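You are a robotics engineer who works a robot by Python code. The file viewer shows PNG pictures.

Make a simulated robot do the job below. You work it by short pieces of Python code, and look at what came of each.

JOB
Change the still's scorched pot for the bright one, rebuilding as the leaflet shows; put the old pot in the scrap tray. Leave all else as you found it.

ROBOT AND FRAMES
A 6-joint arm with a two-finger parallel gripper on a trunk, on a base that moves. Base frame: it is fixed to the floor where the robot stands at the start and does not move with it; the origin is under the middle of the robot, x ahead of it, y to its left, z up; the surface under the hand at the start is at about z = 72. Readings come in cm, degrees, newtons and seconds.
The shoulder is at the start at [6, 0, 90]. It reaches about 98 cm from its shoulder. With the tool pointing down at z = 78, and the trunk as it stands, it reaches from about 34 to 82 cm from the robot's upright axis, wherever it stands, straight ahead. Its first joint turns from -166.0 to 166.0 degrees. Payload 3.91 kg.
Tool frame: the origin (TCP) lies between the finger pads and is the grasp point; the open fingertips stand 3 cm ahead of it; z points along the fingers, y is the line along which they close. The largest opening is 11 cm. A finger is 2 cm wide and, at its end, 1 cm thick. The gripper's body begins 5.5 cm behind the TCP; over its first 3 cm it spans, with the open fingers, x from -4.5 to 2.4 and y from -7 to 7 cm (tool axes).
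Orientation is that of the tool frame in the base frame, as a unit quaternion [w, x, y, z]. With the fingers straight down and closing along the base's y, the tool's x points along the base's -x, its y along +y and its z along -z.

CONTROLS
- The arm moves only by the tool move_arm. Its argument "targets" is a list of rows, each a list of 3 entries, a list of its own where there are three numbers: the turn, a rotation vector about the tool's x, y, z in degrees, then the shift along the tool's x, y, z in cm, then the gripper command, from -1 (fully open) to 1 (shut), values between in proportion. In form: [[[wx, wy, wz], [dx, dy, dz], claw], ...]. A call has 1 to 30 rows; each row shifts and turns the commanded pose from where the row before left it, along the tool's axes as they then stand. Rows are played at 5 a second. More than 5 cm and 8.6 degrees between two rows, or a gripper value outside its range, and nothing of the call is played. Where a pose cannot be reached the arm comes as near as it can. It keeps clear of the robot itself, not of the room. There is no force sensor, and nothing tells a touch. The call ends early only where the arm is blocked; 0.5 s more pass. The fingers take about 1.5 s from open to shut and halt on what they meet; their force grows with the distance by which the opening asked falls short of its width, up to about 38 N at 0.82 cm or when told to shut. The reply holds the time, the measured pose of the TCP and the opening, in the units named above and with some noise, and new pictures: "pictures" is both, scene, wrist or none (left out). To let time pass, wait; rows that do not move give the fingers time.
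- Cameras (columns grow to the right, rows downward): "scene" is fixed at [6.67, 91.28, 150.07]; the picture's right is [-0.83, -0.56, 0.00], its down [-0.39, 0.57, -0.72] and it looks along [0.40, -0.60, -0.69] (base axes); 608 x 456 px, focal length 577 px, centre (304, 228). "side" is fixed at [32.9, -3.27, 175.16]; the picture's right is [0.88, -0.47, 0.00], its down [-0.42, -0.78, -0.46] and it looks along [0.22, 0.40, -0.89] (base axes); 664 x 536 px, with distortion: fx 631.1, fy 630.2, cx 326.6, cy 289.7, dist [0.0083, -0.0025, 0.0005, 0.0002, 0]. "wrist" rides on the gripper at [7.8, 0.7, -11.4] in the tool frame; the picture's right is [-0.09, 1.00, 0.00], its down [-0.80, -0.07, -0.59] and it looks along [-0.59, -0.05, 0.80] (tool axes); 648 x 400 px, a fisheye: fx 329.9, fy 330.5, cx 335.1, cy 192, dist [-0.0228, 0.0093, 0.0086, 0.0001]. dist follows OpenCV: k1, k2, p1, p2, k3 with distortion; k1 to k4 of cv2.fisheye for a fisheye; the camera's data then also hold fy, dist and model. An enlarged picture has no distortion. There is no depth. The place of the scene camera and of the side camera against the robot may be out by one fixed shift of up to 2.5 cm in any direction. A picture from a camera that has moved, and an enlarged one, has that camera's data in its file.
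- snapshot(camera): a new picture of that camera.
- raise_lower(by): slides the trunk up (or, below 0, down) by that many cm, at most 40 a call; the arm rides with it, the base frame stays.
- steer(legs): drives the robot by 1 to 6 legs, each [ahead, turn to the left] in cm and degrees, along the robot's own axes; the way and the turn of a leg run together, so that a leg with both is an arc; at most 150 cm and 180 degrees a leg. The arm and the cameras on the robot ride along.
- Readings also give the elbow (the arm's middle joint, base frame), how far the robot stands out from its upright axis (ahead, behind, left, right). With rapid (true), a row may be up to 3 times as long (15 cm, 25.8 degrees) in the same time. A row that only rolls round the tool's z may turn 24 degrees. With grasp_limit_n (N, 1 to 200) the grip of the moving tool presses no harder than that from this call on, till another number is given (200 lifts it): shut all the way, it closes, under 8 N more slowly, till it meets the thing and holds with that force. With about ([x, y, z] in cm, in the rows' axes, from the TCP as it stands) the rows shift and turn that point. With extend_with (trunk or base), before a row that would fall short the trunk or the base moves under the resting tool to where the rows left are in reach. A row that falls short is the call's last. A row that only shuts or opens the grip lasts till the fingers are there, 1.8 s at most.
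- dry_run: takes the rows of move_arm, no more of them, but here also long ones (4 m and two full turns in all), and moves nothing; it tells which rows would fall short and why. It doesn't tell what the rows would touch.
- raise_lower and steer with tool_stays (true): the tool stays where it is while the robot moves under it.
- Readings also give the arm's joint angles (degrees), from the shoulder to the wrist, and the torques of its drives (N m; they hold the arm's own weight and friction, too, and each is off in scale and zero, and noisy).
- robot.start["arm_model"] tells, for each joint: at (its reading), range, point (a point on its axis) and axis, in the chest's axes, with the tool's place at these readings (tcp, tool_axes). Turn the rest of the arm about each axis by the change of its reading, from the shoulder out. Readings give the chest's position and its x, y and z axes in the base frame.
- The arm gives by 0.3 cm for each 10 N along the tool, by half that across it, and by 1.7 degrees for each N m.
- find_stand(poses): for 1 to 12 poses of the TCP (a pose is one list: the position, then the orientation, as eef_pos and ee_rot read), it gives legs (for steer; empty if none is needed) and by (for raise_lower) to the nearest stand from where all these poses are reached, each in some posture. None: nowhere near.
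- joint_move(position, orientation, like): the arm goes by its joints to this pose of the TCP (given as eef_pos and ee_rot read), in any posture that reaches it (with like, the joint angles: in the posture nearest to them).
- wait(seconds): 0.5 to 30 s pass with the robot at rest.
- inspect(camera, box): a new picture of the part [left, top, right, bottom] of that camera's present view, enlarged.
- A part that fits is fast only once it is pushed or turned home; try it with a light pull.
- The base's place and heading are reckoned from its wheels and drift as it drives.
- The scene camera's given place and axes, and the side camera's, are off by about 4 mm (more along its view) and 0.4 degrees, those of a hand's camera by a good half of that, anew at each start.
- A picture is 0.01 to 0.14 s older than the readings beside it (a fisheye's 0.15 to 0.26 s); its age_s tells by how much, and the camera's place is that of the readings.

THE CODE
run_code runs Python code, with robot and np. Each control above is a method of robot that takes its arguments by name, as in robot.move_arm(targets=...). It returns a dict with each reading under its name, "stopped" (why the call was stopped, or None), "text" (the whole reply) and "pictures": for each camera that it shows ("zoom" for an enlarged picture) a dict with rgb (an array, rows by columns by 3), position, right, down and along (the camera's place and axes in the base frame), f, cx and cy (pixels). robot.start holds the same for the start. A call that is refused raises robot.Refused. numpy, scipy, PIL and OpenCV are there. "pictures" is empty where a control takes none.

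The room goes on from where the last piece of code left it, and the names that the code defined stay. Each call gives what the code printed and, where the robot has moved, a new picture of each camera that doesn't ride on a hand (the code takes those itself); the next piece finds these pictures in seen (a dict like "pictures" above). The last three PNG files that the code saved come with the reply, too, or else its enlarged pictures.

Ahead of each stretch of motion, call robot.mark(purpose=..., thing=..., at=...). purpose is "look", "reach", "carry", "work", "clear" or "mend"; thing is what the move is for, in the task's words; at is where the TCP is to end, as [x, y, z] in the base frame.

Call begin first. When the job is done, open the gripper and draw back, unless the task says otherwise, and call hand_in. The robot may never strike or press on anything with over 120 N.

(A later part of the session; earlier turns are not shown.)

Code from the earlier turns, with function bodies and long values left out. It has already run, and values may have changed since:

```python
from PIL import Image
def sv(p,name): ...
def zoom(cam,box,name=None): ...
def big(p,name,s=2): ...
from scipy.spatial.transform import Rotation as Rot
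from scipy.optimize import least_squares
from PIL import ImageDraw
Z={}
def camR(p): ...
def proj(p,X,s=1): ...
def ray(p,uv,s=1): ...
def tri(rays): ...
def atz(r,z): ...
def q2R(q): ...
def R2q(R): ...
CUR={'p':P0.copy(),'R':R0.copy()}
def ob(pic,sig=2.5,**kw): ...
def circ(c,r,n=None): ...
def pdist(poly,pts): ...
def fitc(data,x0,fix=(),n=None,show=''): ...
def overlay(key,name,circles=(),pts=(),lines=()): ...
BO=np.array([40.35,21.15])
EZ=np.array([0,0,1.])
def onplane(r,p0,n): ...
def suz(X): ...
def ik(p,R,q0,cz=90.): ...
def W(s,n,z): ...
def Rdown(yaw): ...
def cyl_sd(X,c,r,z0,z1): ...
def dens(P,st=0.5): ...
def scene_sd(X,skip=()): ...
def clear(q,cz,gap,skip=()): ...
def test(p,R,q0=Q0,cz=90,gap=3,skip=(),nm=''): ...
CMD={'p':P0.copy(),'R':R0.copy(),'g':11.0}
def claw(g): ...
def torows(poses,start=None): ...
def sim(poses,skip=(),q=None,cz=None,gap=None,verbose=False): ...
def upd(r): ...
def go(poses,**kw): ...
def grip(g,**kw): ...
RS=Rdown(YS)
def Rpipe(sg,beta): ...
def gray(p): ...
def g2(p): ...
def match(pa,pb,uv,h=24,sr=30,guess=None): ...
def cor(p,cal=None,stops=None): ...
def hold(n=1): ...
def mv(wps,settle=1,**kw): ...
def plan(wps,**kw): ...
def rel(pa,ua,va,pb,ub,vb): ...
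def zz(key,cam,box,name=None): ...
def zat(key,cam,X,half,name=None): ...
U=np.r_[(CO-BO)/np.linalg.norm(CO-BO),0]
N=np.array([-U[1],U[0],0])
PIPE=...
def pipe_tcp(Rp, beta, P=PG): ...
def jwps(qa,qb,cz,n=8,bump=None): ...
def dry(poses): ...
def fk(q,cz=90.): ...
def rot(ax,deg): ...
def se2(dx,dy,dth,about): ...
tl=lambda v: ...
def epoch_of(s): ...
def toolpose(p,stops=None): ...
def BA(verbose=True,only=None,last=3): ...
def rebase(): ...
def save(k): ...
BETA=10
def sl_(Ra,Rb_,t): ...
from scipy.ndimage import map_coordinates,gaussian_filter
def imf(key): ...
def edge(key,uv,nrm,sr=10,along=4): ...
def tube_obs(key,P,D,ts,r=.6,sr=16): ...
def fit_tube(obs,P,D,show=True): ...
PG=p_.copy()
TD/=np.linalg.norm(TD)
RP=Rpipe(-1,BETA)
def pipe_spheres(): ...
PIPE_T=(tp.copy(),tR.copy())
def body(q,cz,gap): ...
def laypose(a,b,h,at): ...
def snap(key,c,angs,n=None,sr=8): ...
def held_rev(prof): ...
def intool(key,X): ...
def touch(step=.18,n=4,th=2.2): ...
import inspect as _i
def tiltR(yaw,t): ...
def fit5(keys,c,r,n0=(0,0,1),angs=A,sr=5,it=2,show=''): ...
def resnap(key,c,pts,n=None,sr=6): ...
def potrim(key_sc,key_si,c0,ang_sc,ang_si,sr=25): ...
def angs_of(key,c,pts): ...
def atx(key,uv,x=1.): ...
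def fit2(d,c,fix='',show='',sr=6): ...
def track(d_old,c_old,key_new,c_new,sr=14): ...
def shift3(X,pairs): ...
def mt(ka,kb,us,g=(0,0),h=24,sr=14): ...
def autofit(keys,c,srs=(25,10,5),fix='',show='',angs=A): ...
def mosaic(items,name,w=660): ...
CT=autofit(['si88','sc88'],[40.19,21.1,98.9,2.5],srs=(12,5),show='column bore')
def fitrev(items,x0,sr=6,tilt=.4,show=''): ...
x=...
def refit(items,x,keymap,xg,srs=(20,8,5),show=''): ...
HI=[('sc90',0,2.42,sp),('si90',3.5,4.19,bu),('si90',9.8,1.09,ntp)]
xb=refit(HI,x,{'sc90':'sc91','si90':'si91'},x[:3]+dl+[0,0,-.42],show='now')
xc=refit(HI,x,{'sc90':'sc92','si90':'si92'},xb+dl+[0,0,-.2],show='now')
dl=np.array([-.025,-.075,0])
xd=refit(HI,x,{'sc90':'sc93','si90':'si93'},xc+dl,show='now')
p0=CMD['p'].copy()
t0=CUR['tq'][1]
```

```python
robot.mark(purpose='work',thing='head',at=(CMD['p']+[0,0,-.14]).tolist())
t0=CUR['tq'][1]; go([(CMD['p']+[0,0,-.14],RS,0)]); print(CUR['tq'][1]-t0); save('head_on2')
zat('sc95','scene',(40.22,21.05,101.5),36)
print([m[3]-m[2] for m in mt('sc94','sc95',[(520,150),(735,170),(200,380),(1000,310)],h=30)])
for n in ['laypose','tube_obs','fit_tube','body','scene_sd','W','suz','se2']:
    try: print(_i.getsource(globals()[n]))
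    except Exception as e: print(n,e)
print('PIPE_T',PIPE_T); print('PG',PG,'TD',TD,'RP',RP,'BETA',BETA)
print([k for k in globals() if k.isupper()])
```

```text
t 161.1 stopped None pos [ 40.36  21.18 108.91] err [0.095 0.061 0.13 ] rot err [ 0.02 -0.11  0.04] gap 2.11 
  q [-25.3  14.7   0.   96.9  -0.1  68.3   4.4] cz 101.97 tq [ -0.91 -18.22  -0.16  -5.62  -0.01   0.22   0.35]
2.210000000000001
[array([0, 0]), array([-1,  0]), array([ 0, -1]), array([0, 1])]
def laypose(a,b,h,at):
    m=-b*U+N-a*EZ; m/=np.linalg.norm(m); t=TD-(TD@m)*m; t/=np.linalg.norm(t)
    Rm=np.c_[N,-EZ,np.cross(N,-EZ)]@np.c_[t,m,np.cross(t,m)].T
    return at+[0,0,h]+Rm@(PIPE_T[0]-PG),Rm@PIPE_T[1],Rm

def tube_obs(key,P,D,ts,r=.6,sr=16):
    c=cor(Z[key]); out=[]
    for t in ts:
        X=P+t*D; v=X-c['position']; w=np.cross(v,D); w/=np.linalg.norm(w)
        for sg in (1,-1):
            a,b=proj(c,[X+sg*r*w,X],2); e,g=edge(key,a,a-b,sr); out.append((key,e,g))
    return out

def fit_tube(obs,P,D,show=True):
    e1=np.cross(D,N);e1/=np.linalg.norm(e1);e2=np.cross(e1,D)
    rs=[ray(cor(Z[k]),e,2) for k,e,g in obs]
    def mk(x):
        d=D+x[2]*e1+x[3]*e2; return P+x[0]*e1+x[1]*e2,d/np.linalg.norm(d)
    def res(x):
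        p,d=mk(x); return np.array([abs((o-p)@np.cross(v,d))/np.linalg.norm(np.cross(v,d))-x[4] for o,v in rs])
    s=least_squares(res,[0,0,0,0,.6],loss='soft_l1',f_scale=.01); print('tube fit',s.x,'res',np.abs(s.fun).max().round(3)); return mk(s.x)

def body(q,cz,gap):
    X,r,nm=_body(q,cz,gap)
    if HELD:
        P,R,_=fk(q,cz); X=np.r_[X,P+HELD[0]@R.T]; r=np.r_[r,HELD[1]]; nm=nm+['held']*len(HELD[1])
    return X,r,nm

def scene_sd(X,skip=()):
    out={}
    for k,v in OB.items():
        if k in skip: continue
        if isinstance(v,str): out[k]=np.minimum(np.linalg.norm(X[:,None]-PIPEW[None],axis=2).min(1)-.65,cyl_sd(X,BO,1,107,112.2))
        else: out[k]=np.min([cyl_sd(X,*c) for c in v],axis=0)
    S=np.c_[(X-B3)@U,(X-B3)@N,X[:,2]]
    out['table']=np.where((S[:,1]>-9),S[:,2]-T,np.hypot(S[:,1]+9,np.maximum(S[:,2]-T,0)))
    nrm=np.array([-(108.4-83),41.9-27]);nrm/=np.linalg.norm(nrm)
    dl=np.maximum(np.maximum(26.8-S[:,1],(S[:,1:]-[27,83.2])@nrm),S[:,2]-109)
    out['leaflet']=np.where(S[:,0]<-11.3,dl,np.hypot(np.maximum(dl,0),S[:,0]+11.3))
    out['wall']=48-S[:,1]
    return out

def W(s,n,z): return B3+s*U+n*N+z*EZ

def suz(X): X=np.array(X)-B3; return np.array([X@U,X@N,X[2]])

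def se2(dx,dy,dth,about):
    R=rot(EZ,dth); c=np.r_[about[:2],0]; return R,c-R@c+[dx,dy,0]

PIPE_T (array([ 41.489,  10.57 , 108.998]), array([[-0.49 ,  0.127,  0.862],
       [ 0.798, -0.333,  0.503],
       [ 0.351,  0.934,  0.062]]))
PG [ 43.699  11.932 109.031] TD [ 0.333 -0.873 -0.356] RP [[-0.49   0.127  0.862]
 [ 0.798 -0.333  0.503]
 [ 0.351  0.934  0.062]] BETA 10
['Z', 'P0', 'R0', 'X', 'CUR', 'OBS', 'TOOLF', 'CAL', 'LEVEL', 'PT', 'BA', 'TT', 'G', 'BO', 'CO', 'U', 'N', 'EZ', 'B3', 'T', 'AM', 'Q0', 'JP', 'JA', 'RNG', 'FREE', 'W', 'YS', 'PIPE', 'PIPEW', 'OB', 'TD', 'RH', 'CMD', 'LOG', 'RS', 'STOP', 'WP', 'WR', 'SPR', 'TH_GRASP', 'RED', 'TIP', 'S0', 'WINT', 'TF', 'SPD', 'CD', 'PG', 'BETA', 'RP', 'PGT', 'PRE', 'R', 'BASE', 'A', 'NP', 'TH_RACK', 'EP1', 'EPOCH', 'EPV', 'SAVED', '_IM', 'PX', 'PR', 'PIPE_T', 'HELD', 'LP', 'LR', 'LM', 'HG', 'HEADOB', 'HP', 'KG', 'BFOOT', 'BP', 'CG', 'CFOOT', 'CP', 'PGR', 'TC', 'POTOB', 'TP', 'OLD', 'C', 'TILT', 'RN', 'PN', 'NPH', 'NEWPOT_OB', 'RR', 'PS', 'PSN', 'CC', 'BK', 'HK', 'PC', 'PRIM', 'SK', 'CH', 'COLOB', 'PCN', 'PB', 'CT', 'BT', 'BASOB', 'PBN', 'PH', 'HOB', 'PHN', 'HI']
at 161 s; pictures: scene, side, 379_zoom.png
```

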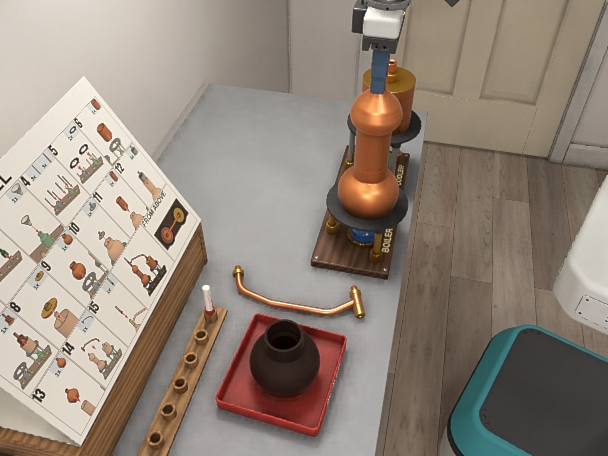

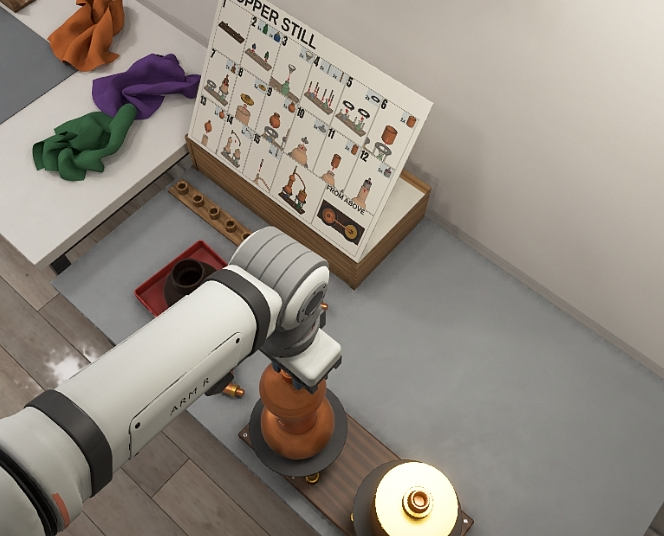

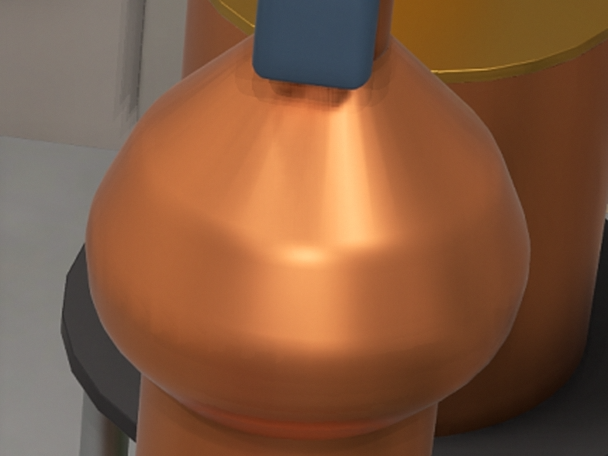

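```python
print([(k,Z[k]['cam'],Z[k].get('stop')) for k in Z if isinstance(Z[k],dict) and Z[k].get('stop') is not None and 8<=Z[k]['stop']<=22])
print(PIPE if not hasattr(PIPE,'shape') else PIPE.round(2))
def sheet(keys,name,w=660,cols=2):
    ims=[Image.fromarray(np.asarray(Z[k]['rgb']).astype(np.uint8)) for k in keys]; ims=[im.resize((w,int(im.height*w/im.width)),Image.LANCZOS) for im in ims]
    h=max(i.height for i in ims); M=Image.new('RGB',(w*cols,h*((len(ims)+cols-1)//cols))); d=ImageDraw.Draw(M)
    for i,im in enumerate(ims): M.paste(im,((i%cols)*w,(i//cols)*h)); d.text(((i%cols)*w+5,(i//cols)*h+5),keys[i],fill=(255,255,0))
    M.save(name)
ks=[k for k in Z if any(k.startswith(p) for p in ('w33','w34','w35','w37','w38','w39','sc33','sc34','si34','si38','si39','sc38','sc39','sc37','si37','sc40','si40'))]; print(ks)
sheet(ks[:12],'a.png',w=440,cols=3); 
if len(ks)>12: sheet(ks[12:24],'b.png',w=440,cols=3)
```

```text
[('w22', 'wrist', 8), ('sc22', 'scene', 8), ('wbody', 'wrist', 8), ('wbody2', 'wrist', 8), ('sc30', 'scene', 10), ('si30', 'side', 10), ('si31', 'side', 11), ('sc31', 'scene', 11), ('w31', 'wrist', 11), ('w32', 'wrist', 12), ('si32', 'side', 12), ('sc32', 'scene', 12), ('w33', 'wrist', 13), ('w33b', 'wrist', 13), ('sc33', 'scene', 13), ('w34b', 'wrist', 14), ('sc34', 'scene', 14), ('si34', 'side', 14), ('w35b', 'wrist', 15), ('sc35', 'scene', 15), ('si35', 'side', 15), ('w36b', 'wrist', 16), ('w37b', 'wrist', 17), ('sc37', 'scene', 17), ('si37', 'side', 17), ('w40', 'wrist', 19), ('sc40', 'scene', 19), ('si40', 'side', 19), ('w41', 'wrist', 20), ('w42', 'wrist', 21), ('sc42', 'scene', 21), ('si42', 'side', 21), ('sc42b', 'scene', 21), ('sc43', 'scene', 22), ('si43', 'side', 22)]
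[[  0.   109.55]
 [  2.5  110.1 ]
 [  4.   110.45]
 [  5.2  110.5 ]
 [  6.5  110.2 ]
 [  7.9  109.68]
 [ 10.9  108.52]
 [ 14.3  107.2 ]
 [ 16.3  105.9 ]
 [ 18.7  104.2 ]
 [ 19.7  103.2 ]
 [ 19.96 102.3 ]
 [ 19.96 100.3 ]]
['w33', 'w33b', 'sc33', 'w34b', 'sc34', 'si34', 'w35b', 'w37b', 'sc37', 'si37', 'sc40', 'si40']
at 161 s; pictures: a.png
```

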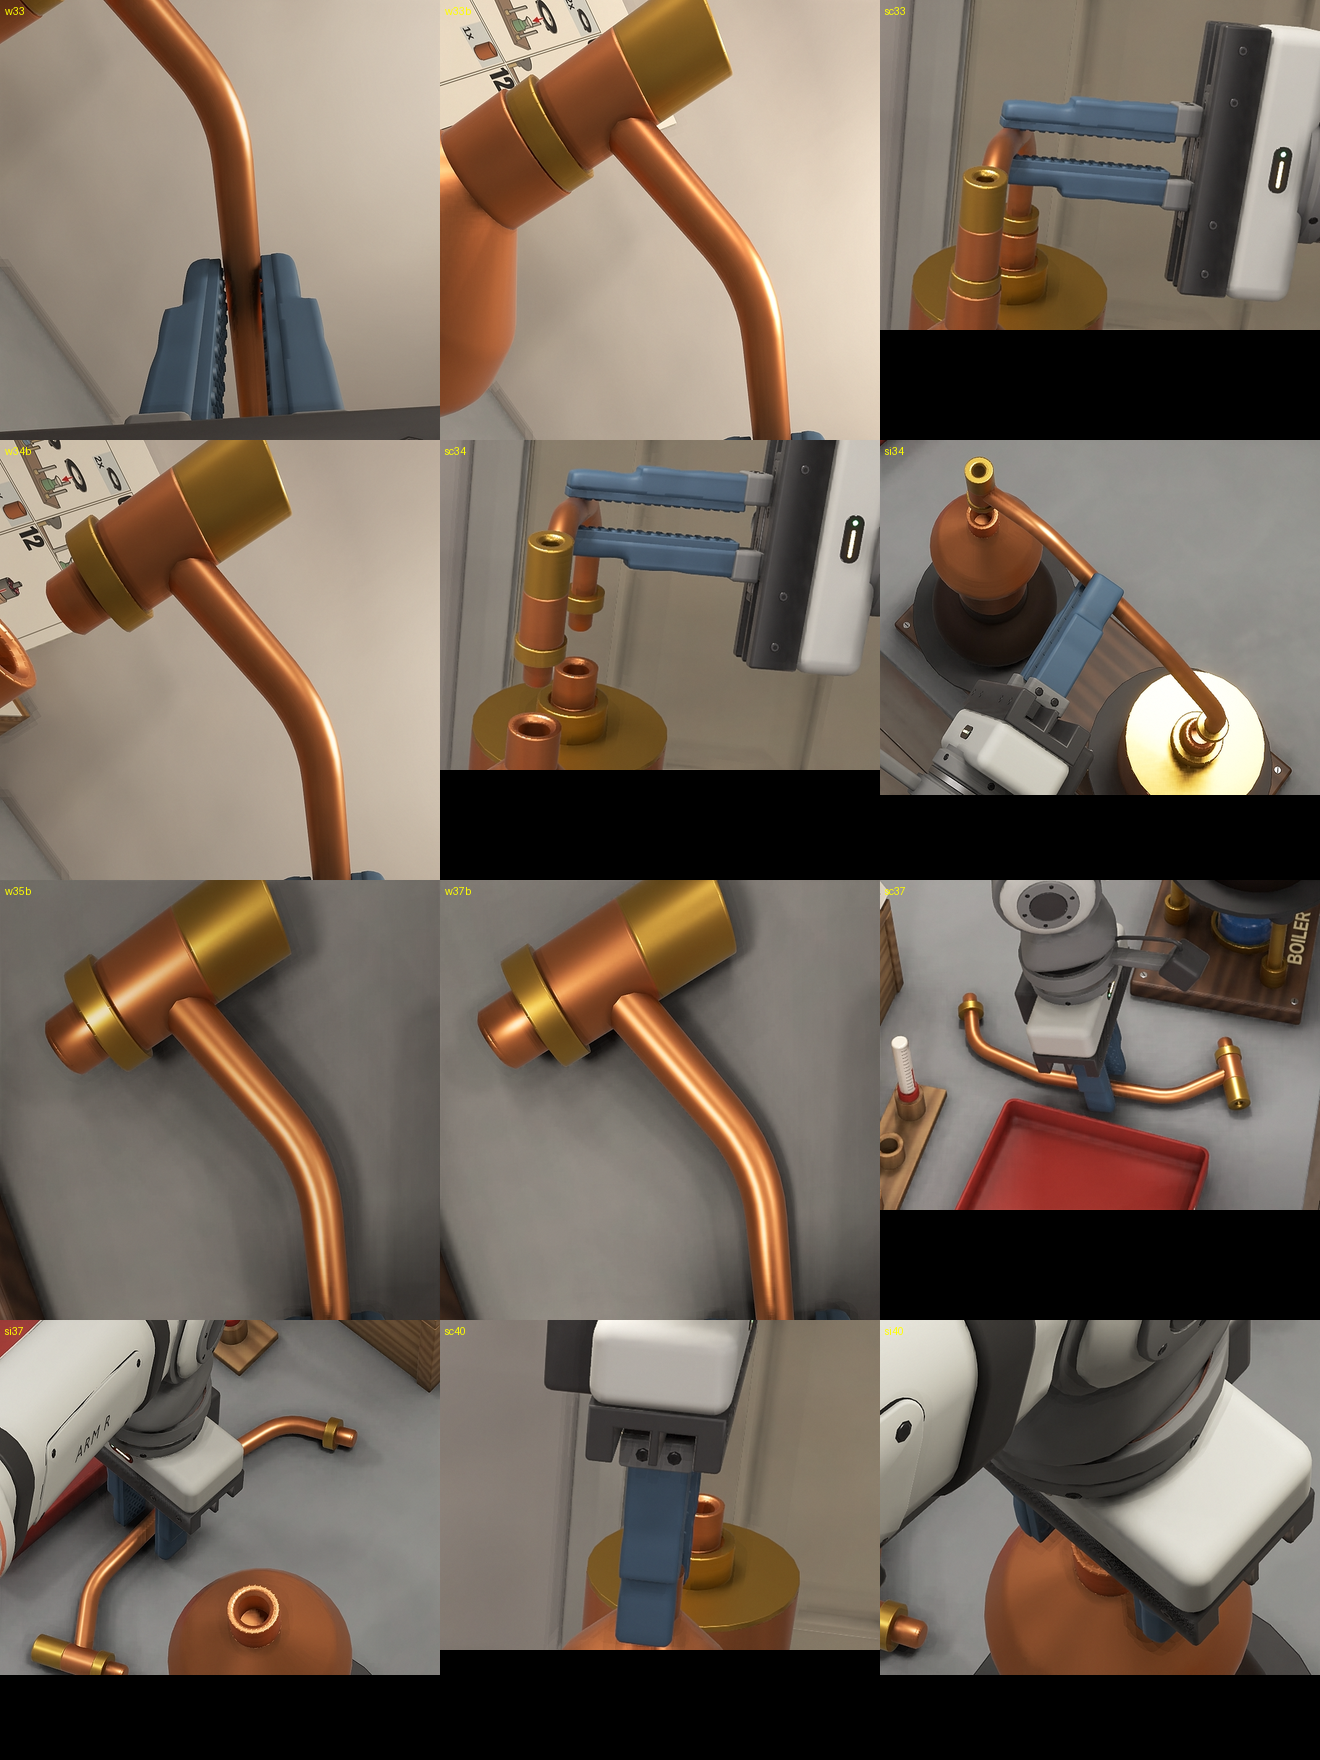

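```python
M0=np.r_[BO,0.]
def Pm(s,z): return M0+s*U+z*EZ
DIM=dict(L=20.0,tT=106.4,cT0=107.5,cT1=108.1,top=112.3,rcT=1.08,rb=.895,tC=98.62,cC0=99.72,cC1=100.35,rcC=1.0,rp=.6,ds=0.,dslope=0.)
def parts(D):
    L=D['L']; td=TD+D['dslope']*np.cross(N,TD); td/=np.linalg.norm(td); pg=PG-((PG-M0)@N)*N+D['ds']*np.cross(N,TD); td=td-(td@N)*N
    return {'Tplug':('cyl',Pm(0,D['tT']+.2),Pm(0,D['cT0']-.35),D['rp'],2),
     'Tbody':('cyl',Pm(0,110.6),Pm(0,D['top']-.25),D['rb'],3),
     'Tcollar':('cyl',Pm(0,D['cT0']+.2),Pm(0,D['cT1']-.2),D['rcT'],1),
     'Ttip':('cap',Pm(0,D['tT']+.03),-EZ,D['rp']-.05),'Ttop':('cap',Pm(0,D['top']-.02),EZ,D['rb']-.02),
     'Cplug':('cyl',Pm(L,D['tC']+.2),Pm(L,D['cC0']-.35),D['rp'],2),
     'Ccollar':('cyl',Pm(L,D['cC0']+.2),Pm(L,D['cC1']-.2),D['rcC'],1),
     'Ctube':('cyl',Pm(L,100.9),Pm(L,101.7),.6,2),
     'Ctip':('cap',Pm(L,D['tC']+.03),-EZ,D['rp']-.05),
     'tubeT':('cyl',pg-3.0*td,pg-1.7*td,.6,3),'tubeM':('cyl',pg-1*td,pg+1*td,.6,2),'tubeC':('cyl',pg+1.7*td,pg+3.5*td,.6,3)}
def xf(pose,X): return pose[1]@(X-PG)+pose[0]
def sil(cam,part,pose):
    """outline points (3D), with the point toward which the edge normal points inward"""
    out=[]
    if part[0]=='cyl':
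        a,b=xf(pose,part[1]),xf(pose,part[2]); d=(b-a)/np.linalg.norm(b-a)
        for t in (np.linspace(0,1,part[4]) if part[4]>1 else [.5]):
            X=a+t*(b-a); v=X-cam['position']; v=v-(v@d)*d; D_=np.linalg.norm(v); v/=D_; w=np.cross(v,d); r=part[3]
            for sg in (1,-1): P=X+r*(sg*w*np.sqrt(1-(r/D_)**2)-v*r/D_); out.append((P,P+.2*d))
    else:
        X=xf(pose,part[1]); n=pose[1]@part[2]; v=X-cam['position']; v/=np.linalg.norm(v); w=np.cross(v,n); w/=np.linalg.norm(w); e=np.cross(n,w)
        if (e@v)*(n@v)>0: e=-e
        for a in np.radians([-50,-25,0,25,50]):
            P=X+part[3]*(np.cos(a)*e+np.sin(a)*w); out.append((P,P+.2*(-np.sin(a)*e+np.cos(a)*w)))
    return out
def pobs(views,pose,D,sr):
    pp=parts(D); o=[]
    for k,names in views.items():
        cam=cor(Z[k]); H,Wd=np.asarray(Z[k]['rgb']).shape[:2]
        for nm in names:
            for j,(P,Q) in enumerate(sil(cam,pp[nm],pose)):
                u,q=proj(cam,[P,Q],2); t=q-u
                if not(8<u[0]<2*Wd-8 and 8<u[1]<2*H-8): continue
                sc=np.linalg.norm(t)/.2; px=cam['f']*2/np.linalg.norm(P-cam['position'])
                e,g=edge(k,u,[-t[1],t[0]],max(4,int(sr*px)),2); o.append((k,nm,j,e,px))
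    return o
def pres(o,pose,D):
    pp=parts(D); cams={k:cor(Z[k]) for k in {x[0] for x in o}}; cache={}; r=[]
    for k,nm,j,e,px in o:
        if (k,nm) not in cache: cache[k,nm]=proj(cams[k],np.array(sil(cams[k],pp[nm],pose)).reshape(-1,3),2).reshape(-1,2,2)
        u,q=cache[k,nm][j]; t=(q-u)/np.linalg.norm(q-u); r.append((t[0]*(e-u)[1]-t[1]*(e-u)[0])/px)
    return np.array(r)
def dpose(pose,x): return (pose[0]+x[:3],Rot.from_rotvec(np.radians(x[3:6])).as_matrix()@pose[1])
def pfit(views,pose,D=None,srs=(.25,.12,.06),free=(),show='',prior=(1,1,1,5,5,5)):
    D=dict(D or DIM)
    for sr in srs:
        o=pobs(views,pose,D,sr)
        def un(x): return dpose(pose,x),dict(D,**{f:D[f]+v for f,v in zip(free,x[6:])})
        s=least_squares(lambda x:np.r_[pres(o,*un(x))/.02,x[:6]/np.array(prior),x[6:]/.3],np.zeros(6+len(free)),loss='cauchy',f_scale=1.5,x_scale=np.r_[.1,.1,.1,1,1,1,[.1]*len(free)])
        pose,D=un(s.x)
    r=pres(o,pose,D); sd=np.sqrt(np.diag(np.linalg.pinv(s.jac.T@s.jac)))
    print(show,'n',len(r),'median cm %.3f'%np.median(np.abs(r)),'out',int((np.abs(r)>.05).sum()),'sd',sd.round(2),{f:round(D[f],3) for f in free})
    return pose,D
def pdraw(views,pose,name,D=None,w=660,cols=2):
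    pp=parts(D or DIM); ims=[]
    for k,names in views.items():
        cam=cor(Z[k]); im=Image.fromarray(np.asarray(Z[k]['rgb']).astype(np.uint8)); f=w/im.width; im=im.resize((w,int(im.height*f)),Image.LANCZOS); d=ImageDraw.Draw(im)
        for nm in names:
            for P,Q in sil(cam,pp[nm],pose):
                u=proj(cam,P,f)[0]; d.ellipse([u[0]-1.5,u[1]-1.5,u[0]+1.5,u[1]+1.5],fill=(0,255,0))
        d.text((5,5),k,fill=(255,255,0)); ims.append(im)
    h=max(i.height for i in ims); M=Image.new('RGB',(w*cols,h*((len(ims)+cols-1)//cols)))
    for i,im in enumerate(ims): M.paste(im,((i%cols)*w,(i//cols)*h))
    M.save(name)
TE=['Tplug','Tbody','Tcollar','Ttip','Ttop']; CE=['Cplug','Ccollar','Ctube','Ctip']; TU=['tubeT','tubeM','tubeC']
# first guess of the lying pose from the collars and the brass top
src=np.array([Pm(20,100.05),Pm(0,107.8),Pm(0,112.3)]); dst=np.array([W(-14,20.52,72.95),W(-14.06,-.88,73.38),W(-18.08,-2.56,72.86)])
Rl=Rot.align_vectors(dst-dst.mean(0),src-src.mean(0))[0].as_matrix(); LY=(dst.mean(0)+Rl@(PG-src.mean(0)),Rl); print(LY,suz(LY[0]))
zat('scT','scene',xf(LY,Pm(0,109.3)),22); zat('scC','scene',xf(LY,Pm(20,100.3)),18); zat('scM','scene',LY[0],28)
V={'scT':TE,'scC':CE,'scM':TU,'si37':TE+CE+['tubeT'],'w37b':TE+['tubeT'],'w94':['Tplug','Tcollar','Ttip']+CE}
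pdraw(V,LY,'a.png')
```

```text
(array([40.802, 41.314, 72.546]), array([[ 0.292, -0.682, -0.67 ],
       [ 0.112, -0.671,  0.733],
       [-0.95 , -0.289, -0.12 ]])) [-18.65    7.796  72.546]
at 161 s; pictures: a.png
```

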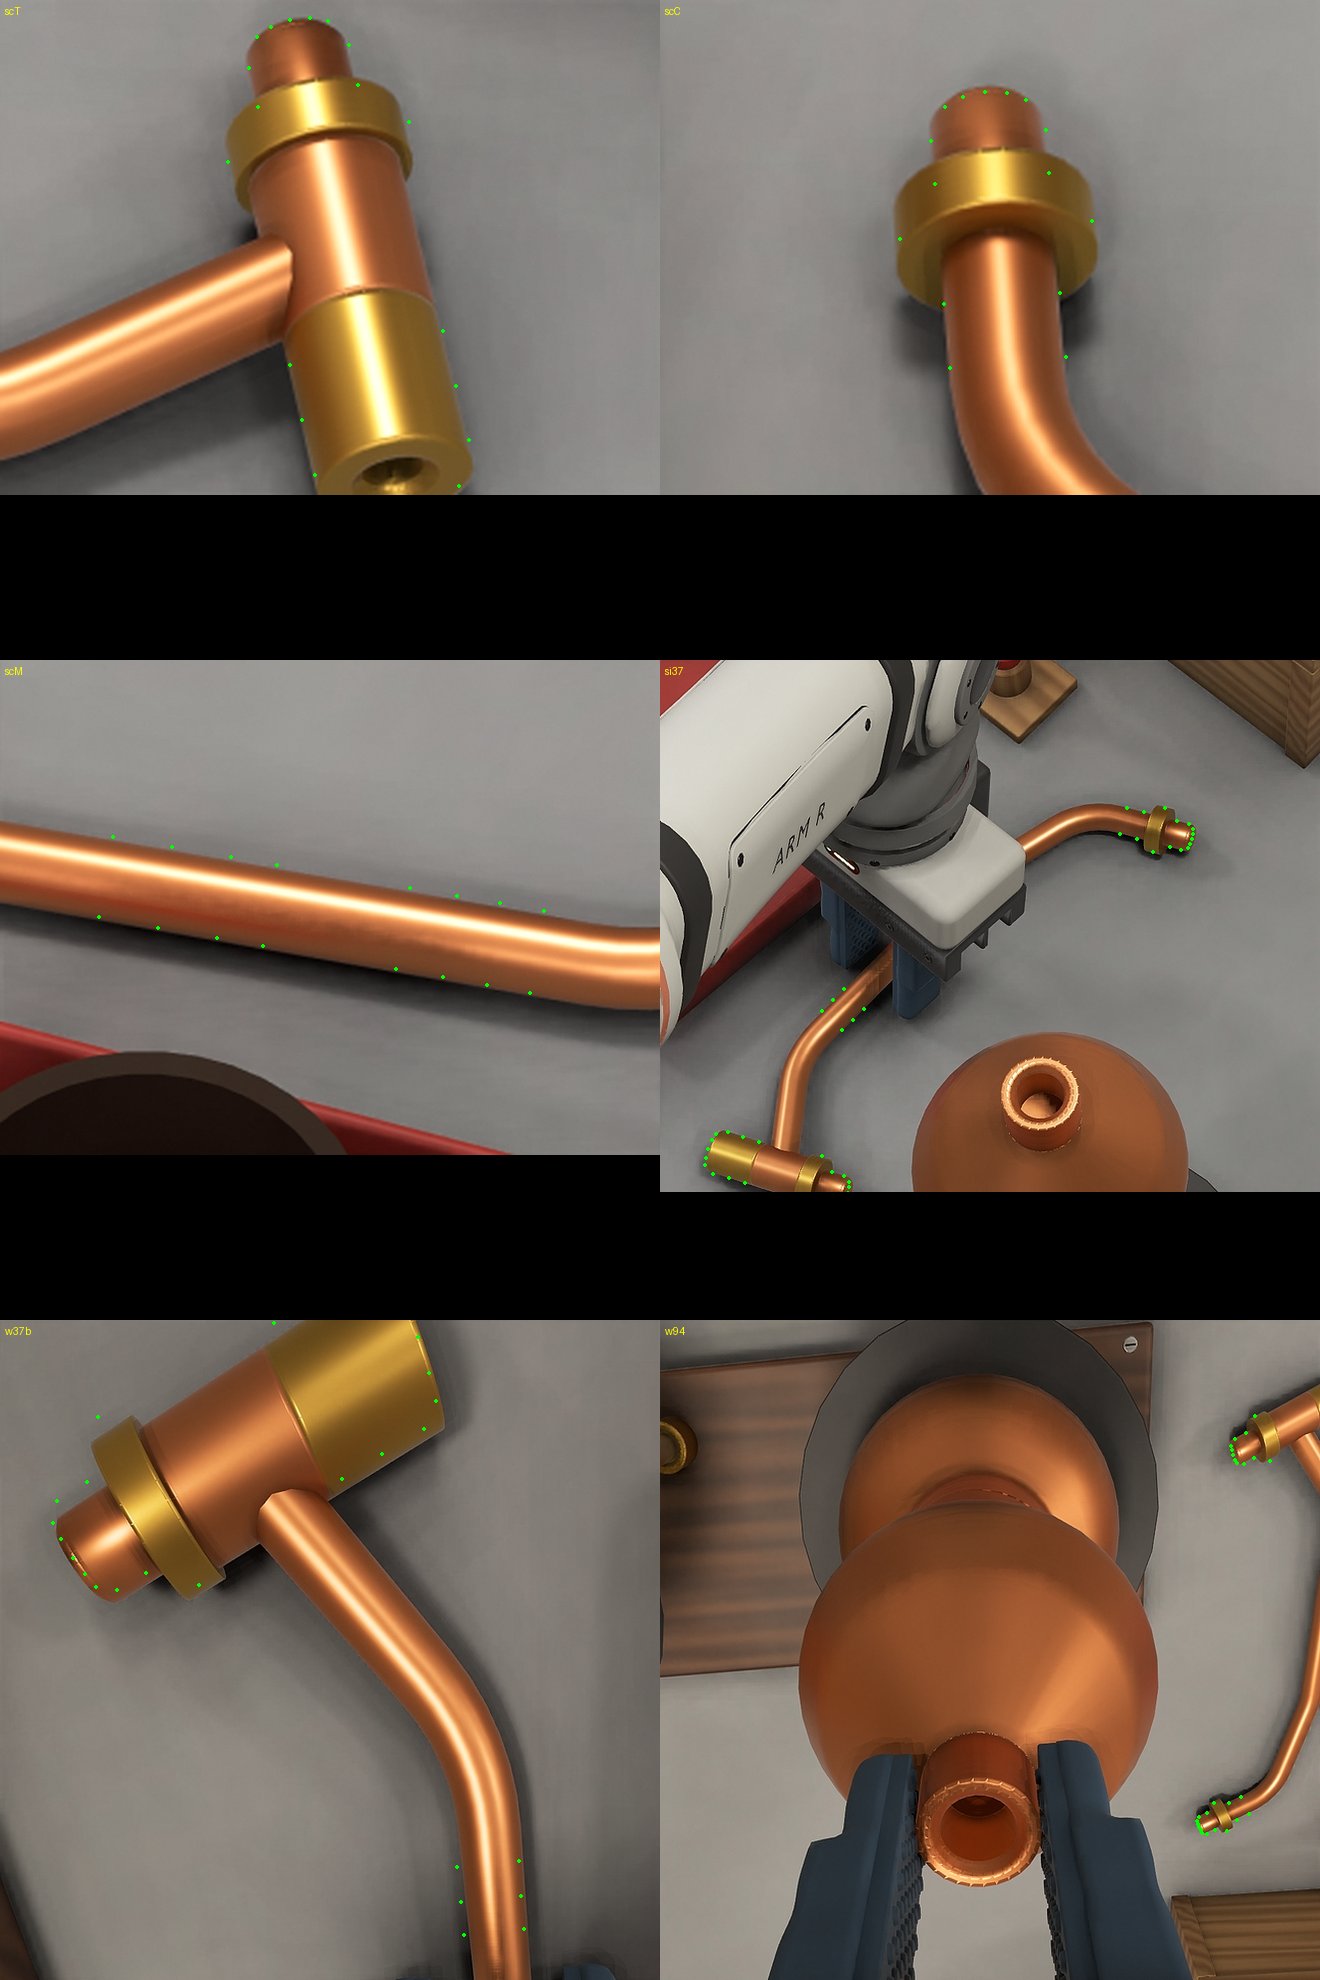

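```python
DIM['rt']=.55
_parts=parts
def parts(D):
    p=_parts(D)
    for k in ('Ctube','tubeT','tubeM','tubeC'): p[k]=(p[k][0],p[k][1],p[k][2],D['rt'],p[k][4])
    p['Tplug']=('cyl',Pm(0,D['tT']+.18),Pm(0,D['tT']+.38),D['rp'],2); p['Cplug']=('cyl',Pm(D['L'],D['tC']+.18),Pm(D['L'],D['tC']+.38),D['rp'],2)
    p['Ctube']=('cyl',Pm(D['L'],100.9),Pm(D['L'],101.4),D['rt'],2)
    return p
VF={'scT':['Tplug','Tbody','Tcollar','Ttip'],'scC':CE,'scM':TU,'si37':TE+CE+['tubeT']}
LY2,D2=pfit(VF,LY,free=('rt','rcT','rcC','rp','tT','tC','ds','L'),show='lying'); print(LY2,suz(LY2[0]))
up=(PG+[0,0,3],np.eye(3))
V34={'sc34':['Tplug','Tbody','Tcollar','Ttip','Ttop','Cplug','Ccollar','Ctip'],'si34':['Tbody','Ttop','tubeT','tubeC'],'w34b':TE+['tubeT']}
UP2,D3=pfit(V34,up,D2,free=('tT','tC','ds','dslope'),show='lifted'); print(UP2[0]-PG,np.degrees(Rot.from_matrix(UP2[1]).as_rotvec()))
pdraw(VF,LY2,'a.png',D2); pdraw(V34,UP2,'b.png',D3)
for nm,X in [('T collar',Pm(0,107.8)),('top',Pm(0,112.3)),('C collar',Pm(20,100.05)),('grasp',PG)]: print(nm,suz(xf(LY2,X)))
print('tube dir',[(LY2[1]@TD)@a for a in (U,N,EZ)],'plane normal',[(LY2[1]@N)@a for a in (U,N,EZ)])
```

```text
lying n 85 median cm 0.009 out 4 sd [0.02 0.02 0.01 0.3  0.09 0.12 0.01 0.01 0.01 0.01 0.03 0.04 0.02 0.02] {'rt': np.float64(0.475), 'rcT': np.float64(1.029), 'rcC': np.float64(1.037), 'rp': np.float64(0.583), 'tT': np.float64(106.371), 'tC': np.float64(98.536), 'ds': np.float64(-0.081), 'L': np.float64(20.017)}
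(array([40.847, 41.261, 72.296]), array([[ 0.304, -0.679, -0.668],
       [ 0.081, -0.68 ,  0.728],
       [-0.949, -0.275, -0.152]])) [-18.585   7.819  72.296]
lifted n 80 median cm 0.021 out 2 sd [0.01 0.01 0.02 0.14 0.12 0.07 0.01 0.06 0.04 0.02] {'tT': np.float64(106.324), 'tC': np.float64(98.338), 'ds': np.float64(0.011), 'dslope': np.float64(0.011)}
[ 0.067 -0.08   3.143] [ 0.112 -0.61  -0.337]
T collar [-13.959  -0.886  73.308]
top [-18.093  -2.526  72.624]
C collar [-13.955  20.558  72.855]
grasp [-18.585   7.819  72.296]
tube dir [np.float64(-0.005044702332996859), np.float64(0.9997442984925503), np.float64(-0.022042881163995096)] plane normal [np.float64(0.1712057158022235), np.float64(-0.020854209709284546), np.float64(-0.9850145708638272)]
at 161 s; pictures: a.png, b.png
```

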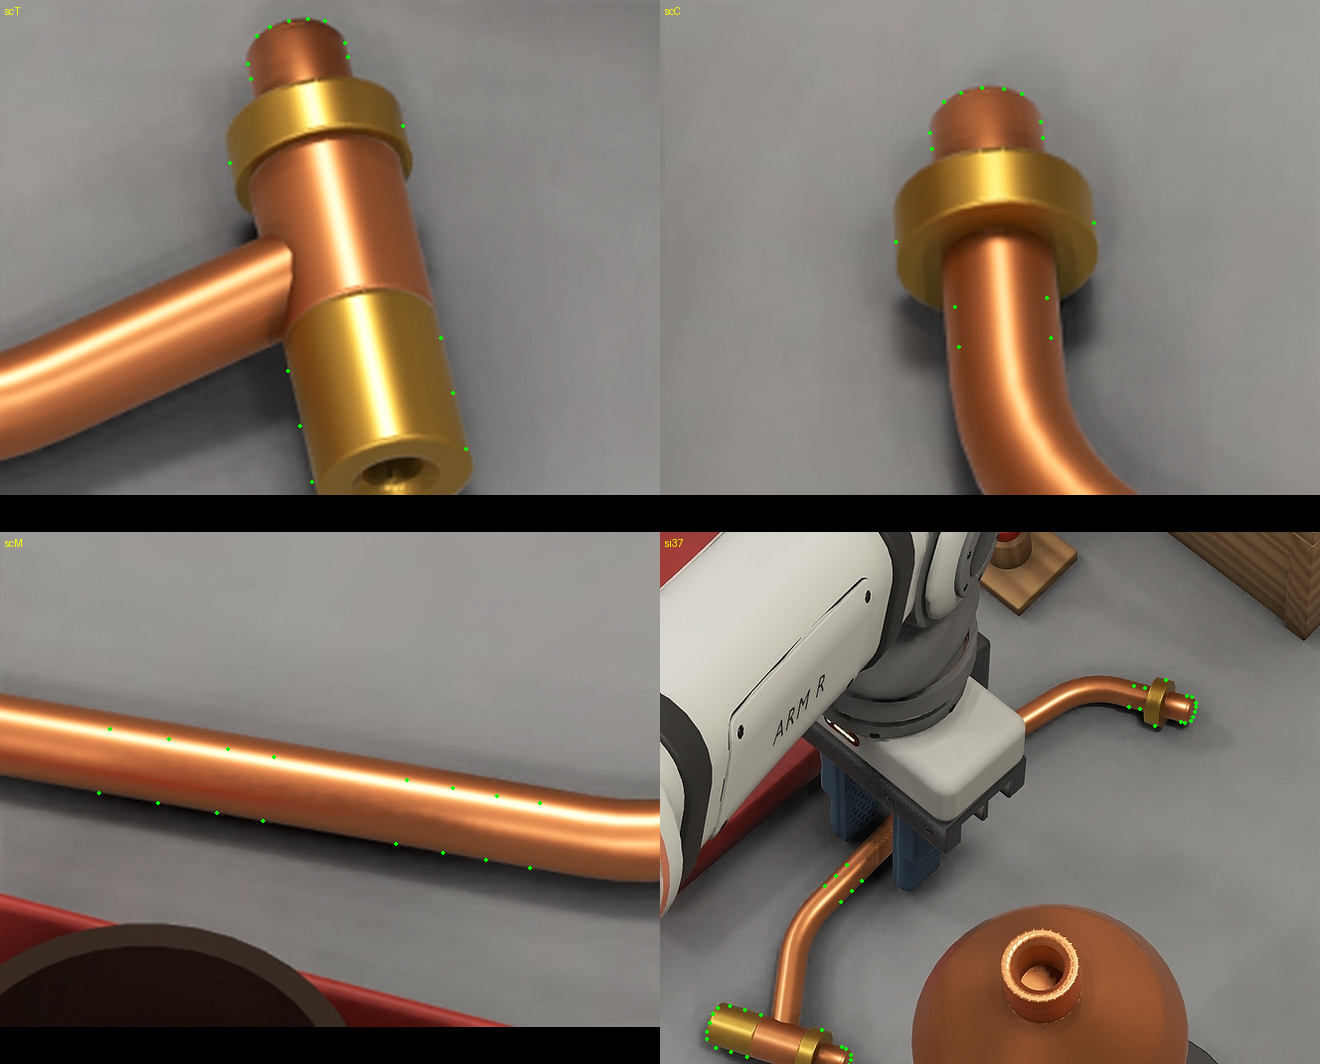

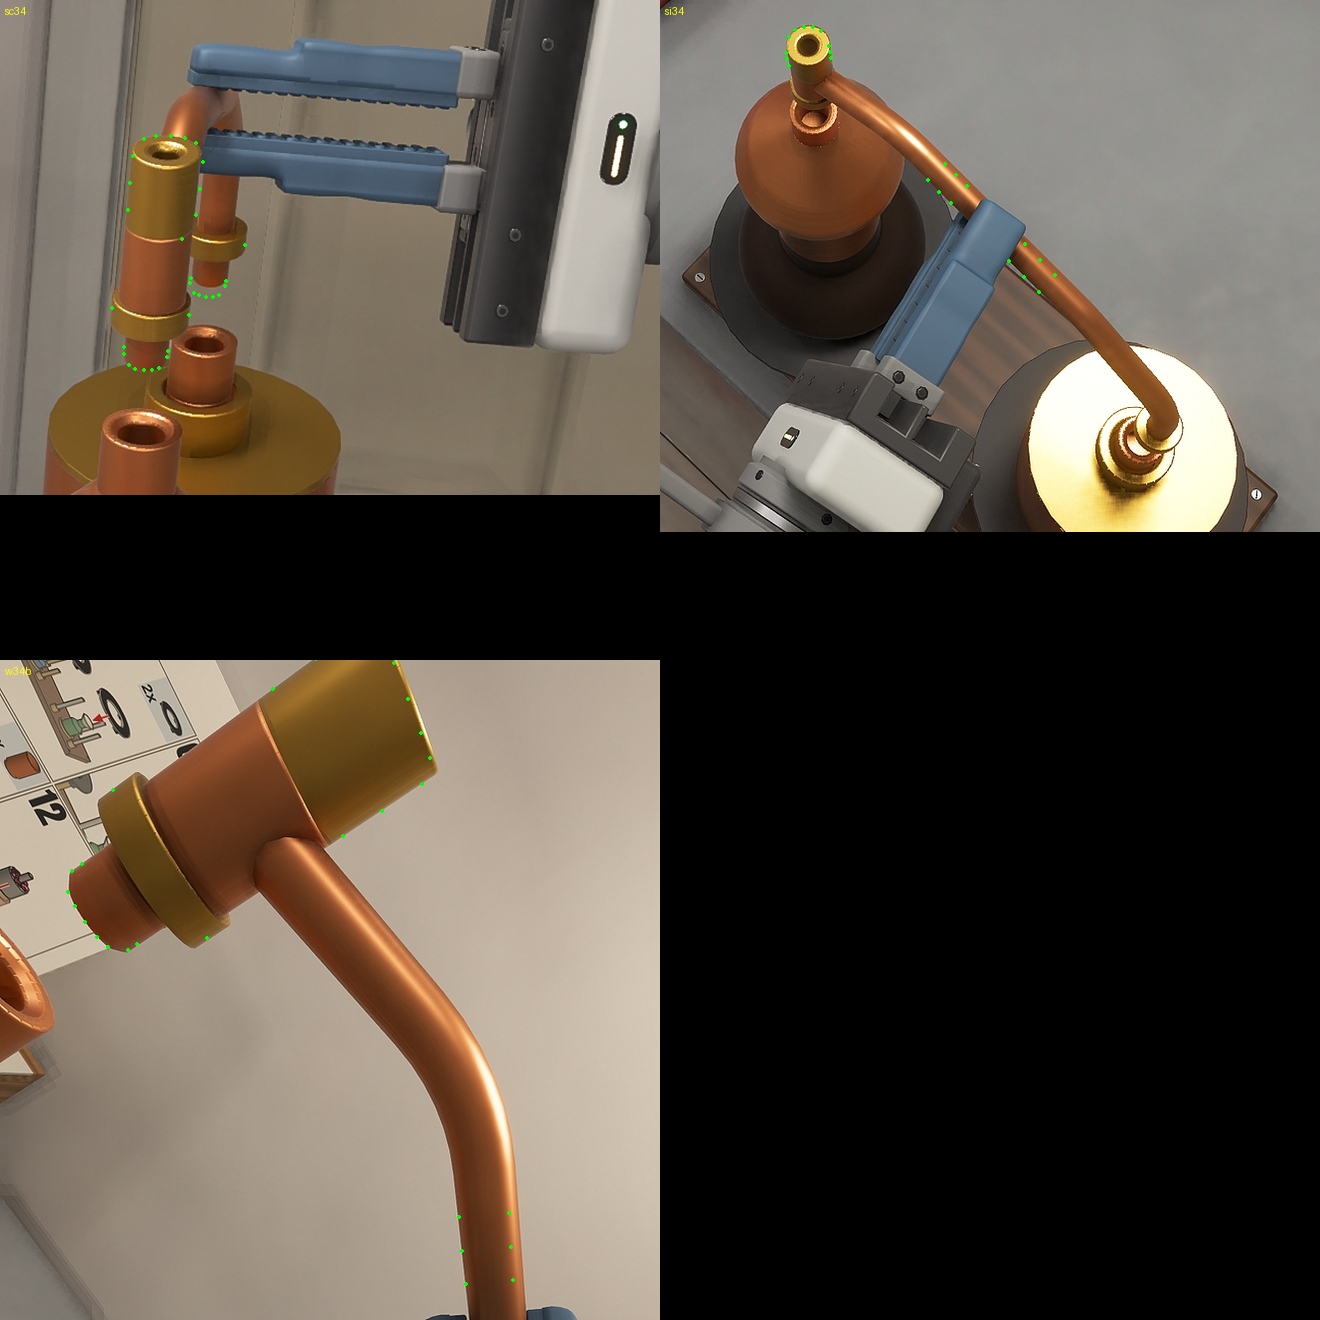

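```python
_CH={}
def chroma(key):
    if key not in _CH:
        a=np.asarray(Z[key]['rgb']).astype(float); _CH[key]=(a[...,0]-a[...,2])/(a.sum(2)+60)
    return _CH[key]
def edgec(key,uv,nrm,sr,inward):
    im=chroma(key); n=np.array(nrm,float); n/=np.linalg.norm(n)
    if n@inward<0: n=-n
    t=np.array([-n[1],n[0]]); s=np.arange(-sr-2,sr+2.01,.5); prof=0
    for a in (-2,0,2):
        P=(np.array(uv,float)+a*t+s[:,None]*n)/2-.5; prof=prof+map_coordinates(im,[P[:,1],P[:,0]],order=1,mode='nearest')/3
    g=prof[6:]-prof[:-6]; i=np.argmax(g); m=(np.abs(np.arange(len(g))-i)<=6)&(g>.5*g[i])
    if g[i]<.025: return None
    return np.array(uv,float)+n*(s[3:-3][m]*g[m]).sum()/g[m].sum()
def pobs(views,pose,D,sr):
    pp=parts(D); o=[]
    for k,names in views.items():
        cam=cor(Z[k]); H,Wd=np.asarray(Z[k]['rgb']).shape[:2]
        for nm in names:
            pt=pp[nm]; cen=xf(pose,(pt[1]+pt[2])/2 if pt[0]=='cyl' else pt[1]-.3*pt[2]); cu=proj(cam,cen,2)[0]
            for j,(P,Q) in enumerate(sil(cam,pt,pose)):
                u,q=proj(cam,[P,Q],2); t=q-u
                if not(8<u[0]<2*Wd-8 and 8<u[1]<2*H-8): continue
                px=cam['f']*2/np.linalg.norm(P-cam['position'])
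                e=edgec(k,u,[-t[1],t[0]],max(4,int(sr*px)),cu-u)
                if e is not None: o.append((k,nm,j,e,px))
    return o
DIM['rt']=.59
LY2,D2=pfit(VF,LY,free=('rt','rcT','rcC','rp','rb','tT','tC','ds','L'),srs=(.2,.1,.06),show='lying'); print(LY2,suz(LY2[0]))
UP2,D3=pfit(V34,up,D2,free=('tT','tC','ds','dslope'),srs=(.2,.1,.06),show='lifted'); print(UP2[0]-PG,np.degrees(Rot.from_matrix(UP2[1]).as_rotvec()))
pdraw(VF,LY2,'a.png',D2); pdraw(V34,UP2,'b.png',D3)
for nm,X in [('T collar',Pm(0,107.8)),('top',Pm(0,112.3)),('C collar',Pm(20,100.05)),('grasp',PG),('apex',Pm(5.2,110.5))]: print(nm,suz(xf(LY2,X)))
print('tube dir',np.array([(LY2[1]@TD)@a for a in (U,N,EZ)]),'plane normal',np.array([(LY2[1]@N)@a for a in (U,N,EZ)]))
```

```text
lying n 85 median cm 0.008 out 3 sd [0.01 0.02 0.01 0.27 0.08 0.1  0.   0.01 0.01 0.01 0.01 0.03 0.04 0.02
 0.02] {'rt': np.float64(0.576), 'rcT': np.float64(1.029), 'rcC': np.float64(1.026), 'rp': np.float64(0.578), 'rb': np.float64(0.87), 'tT': np.float64(106.34), 'tC': np.float64(98.513), 'ds': np.float64(-0.019), 'L': np.float64(20.015)}
(array([40.826, 41.302, 72.48 ]), array([[ 0.293, -0.682, -0.67 ],
       [ 0.117, -0.67 ,  0.733],
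       [-0.949, -0.293, -0.116]])) [-18.63    7.814  72.48 ]
lifted n 78 median cm 0.013 out 2 sd [0.01 0.01 0.03 0.15 0.11 0.06 0.01 0.06 0.03 0.01] {'tT': np.float64(106.297), 'tC': np.float64(98.533), 'ds': np.float64(-0.06), 'dslope': np.float64(-0.006)}
[ 0.139 -0.05   3.225] [-0.485  0.161 -0.026]
T collar [-13.964  -0.891  73.283]
top [-18.121  -2.531  72.759]
C collar [-13.989  20.555  72.891]
grasp [-18.63    7.814  72.48 ]
apex [-18.326   2.966  72.632]
tube dir [-0.006  1.    -0.019] plane normal [ 0.132 -0.018 -0.991]
at 161 s; pictures: a.png, b.png
```

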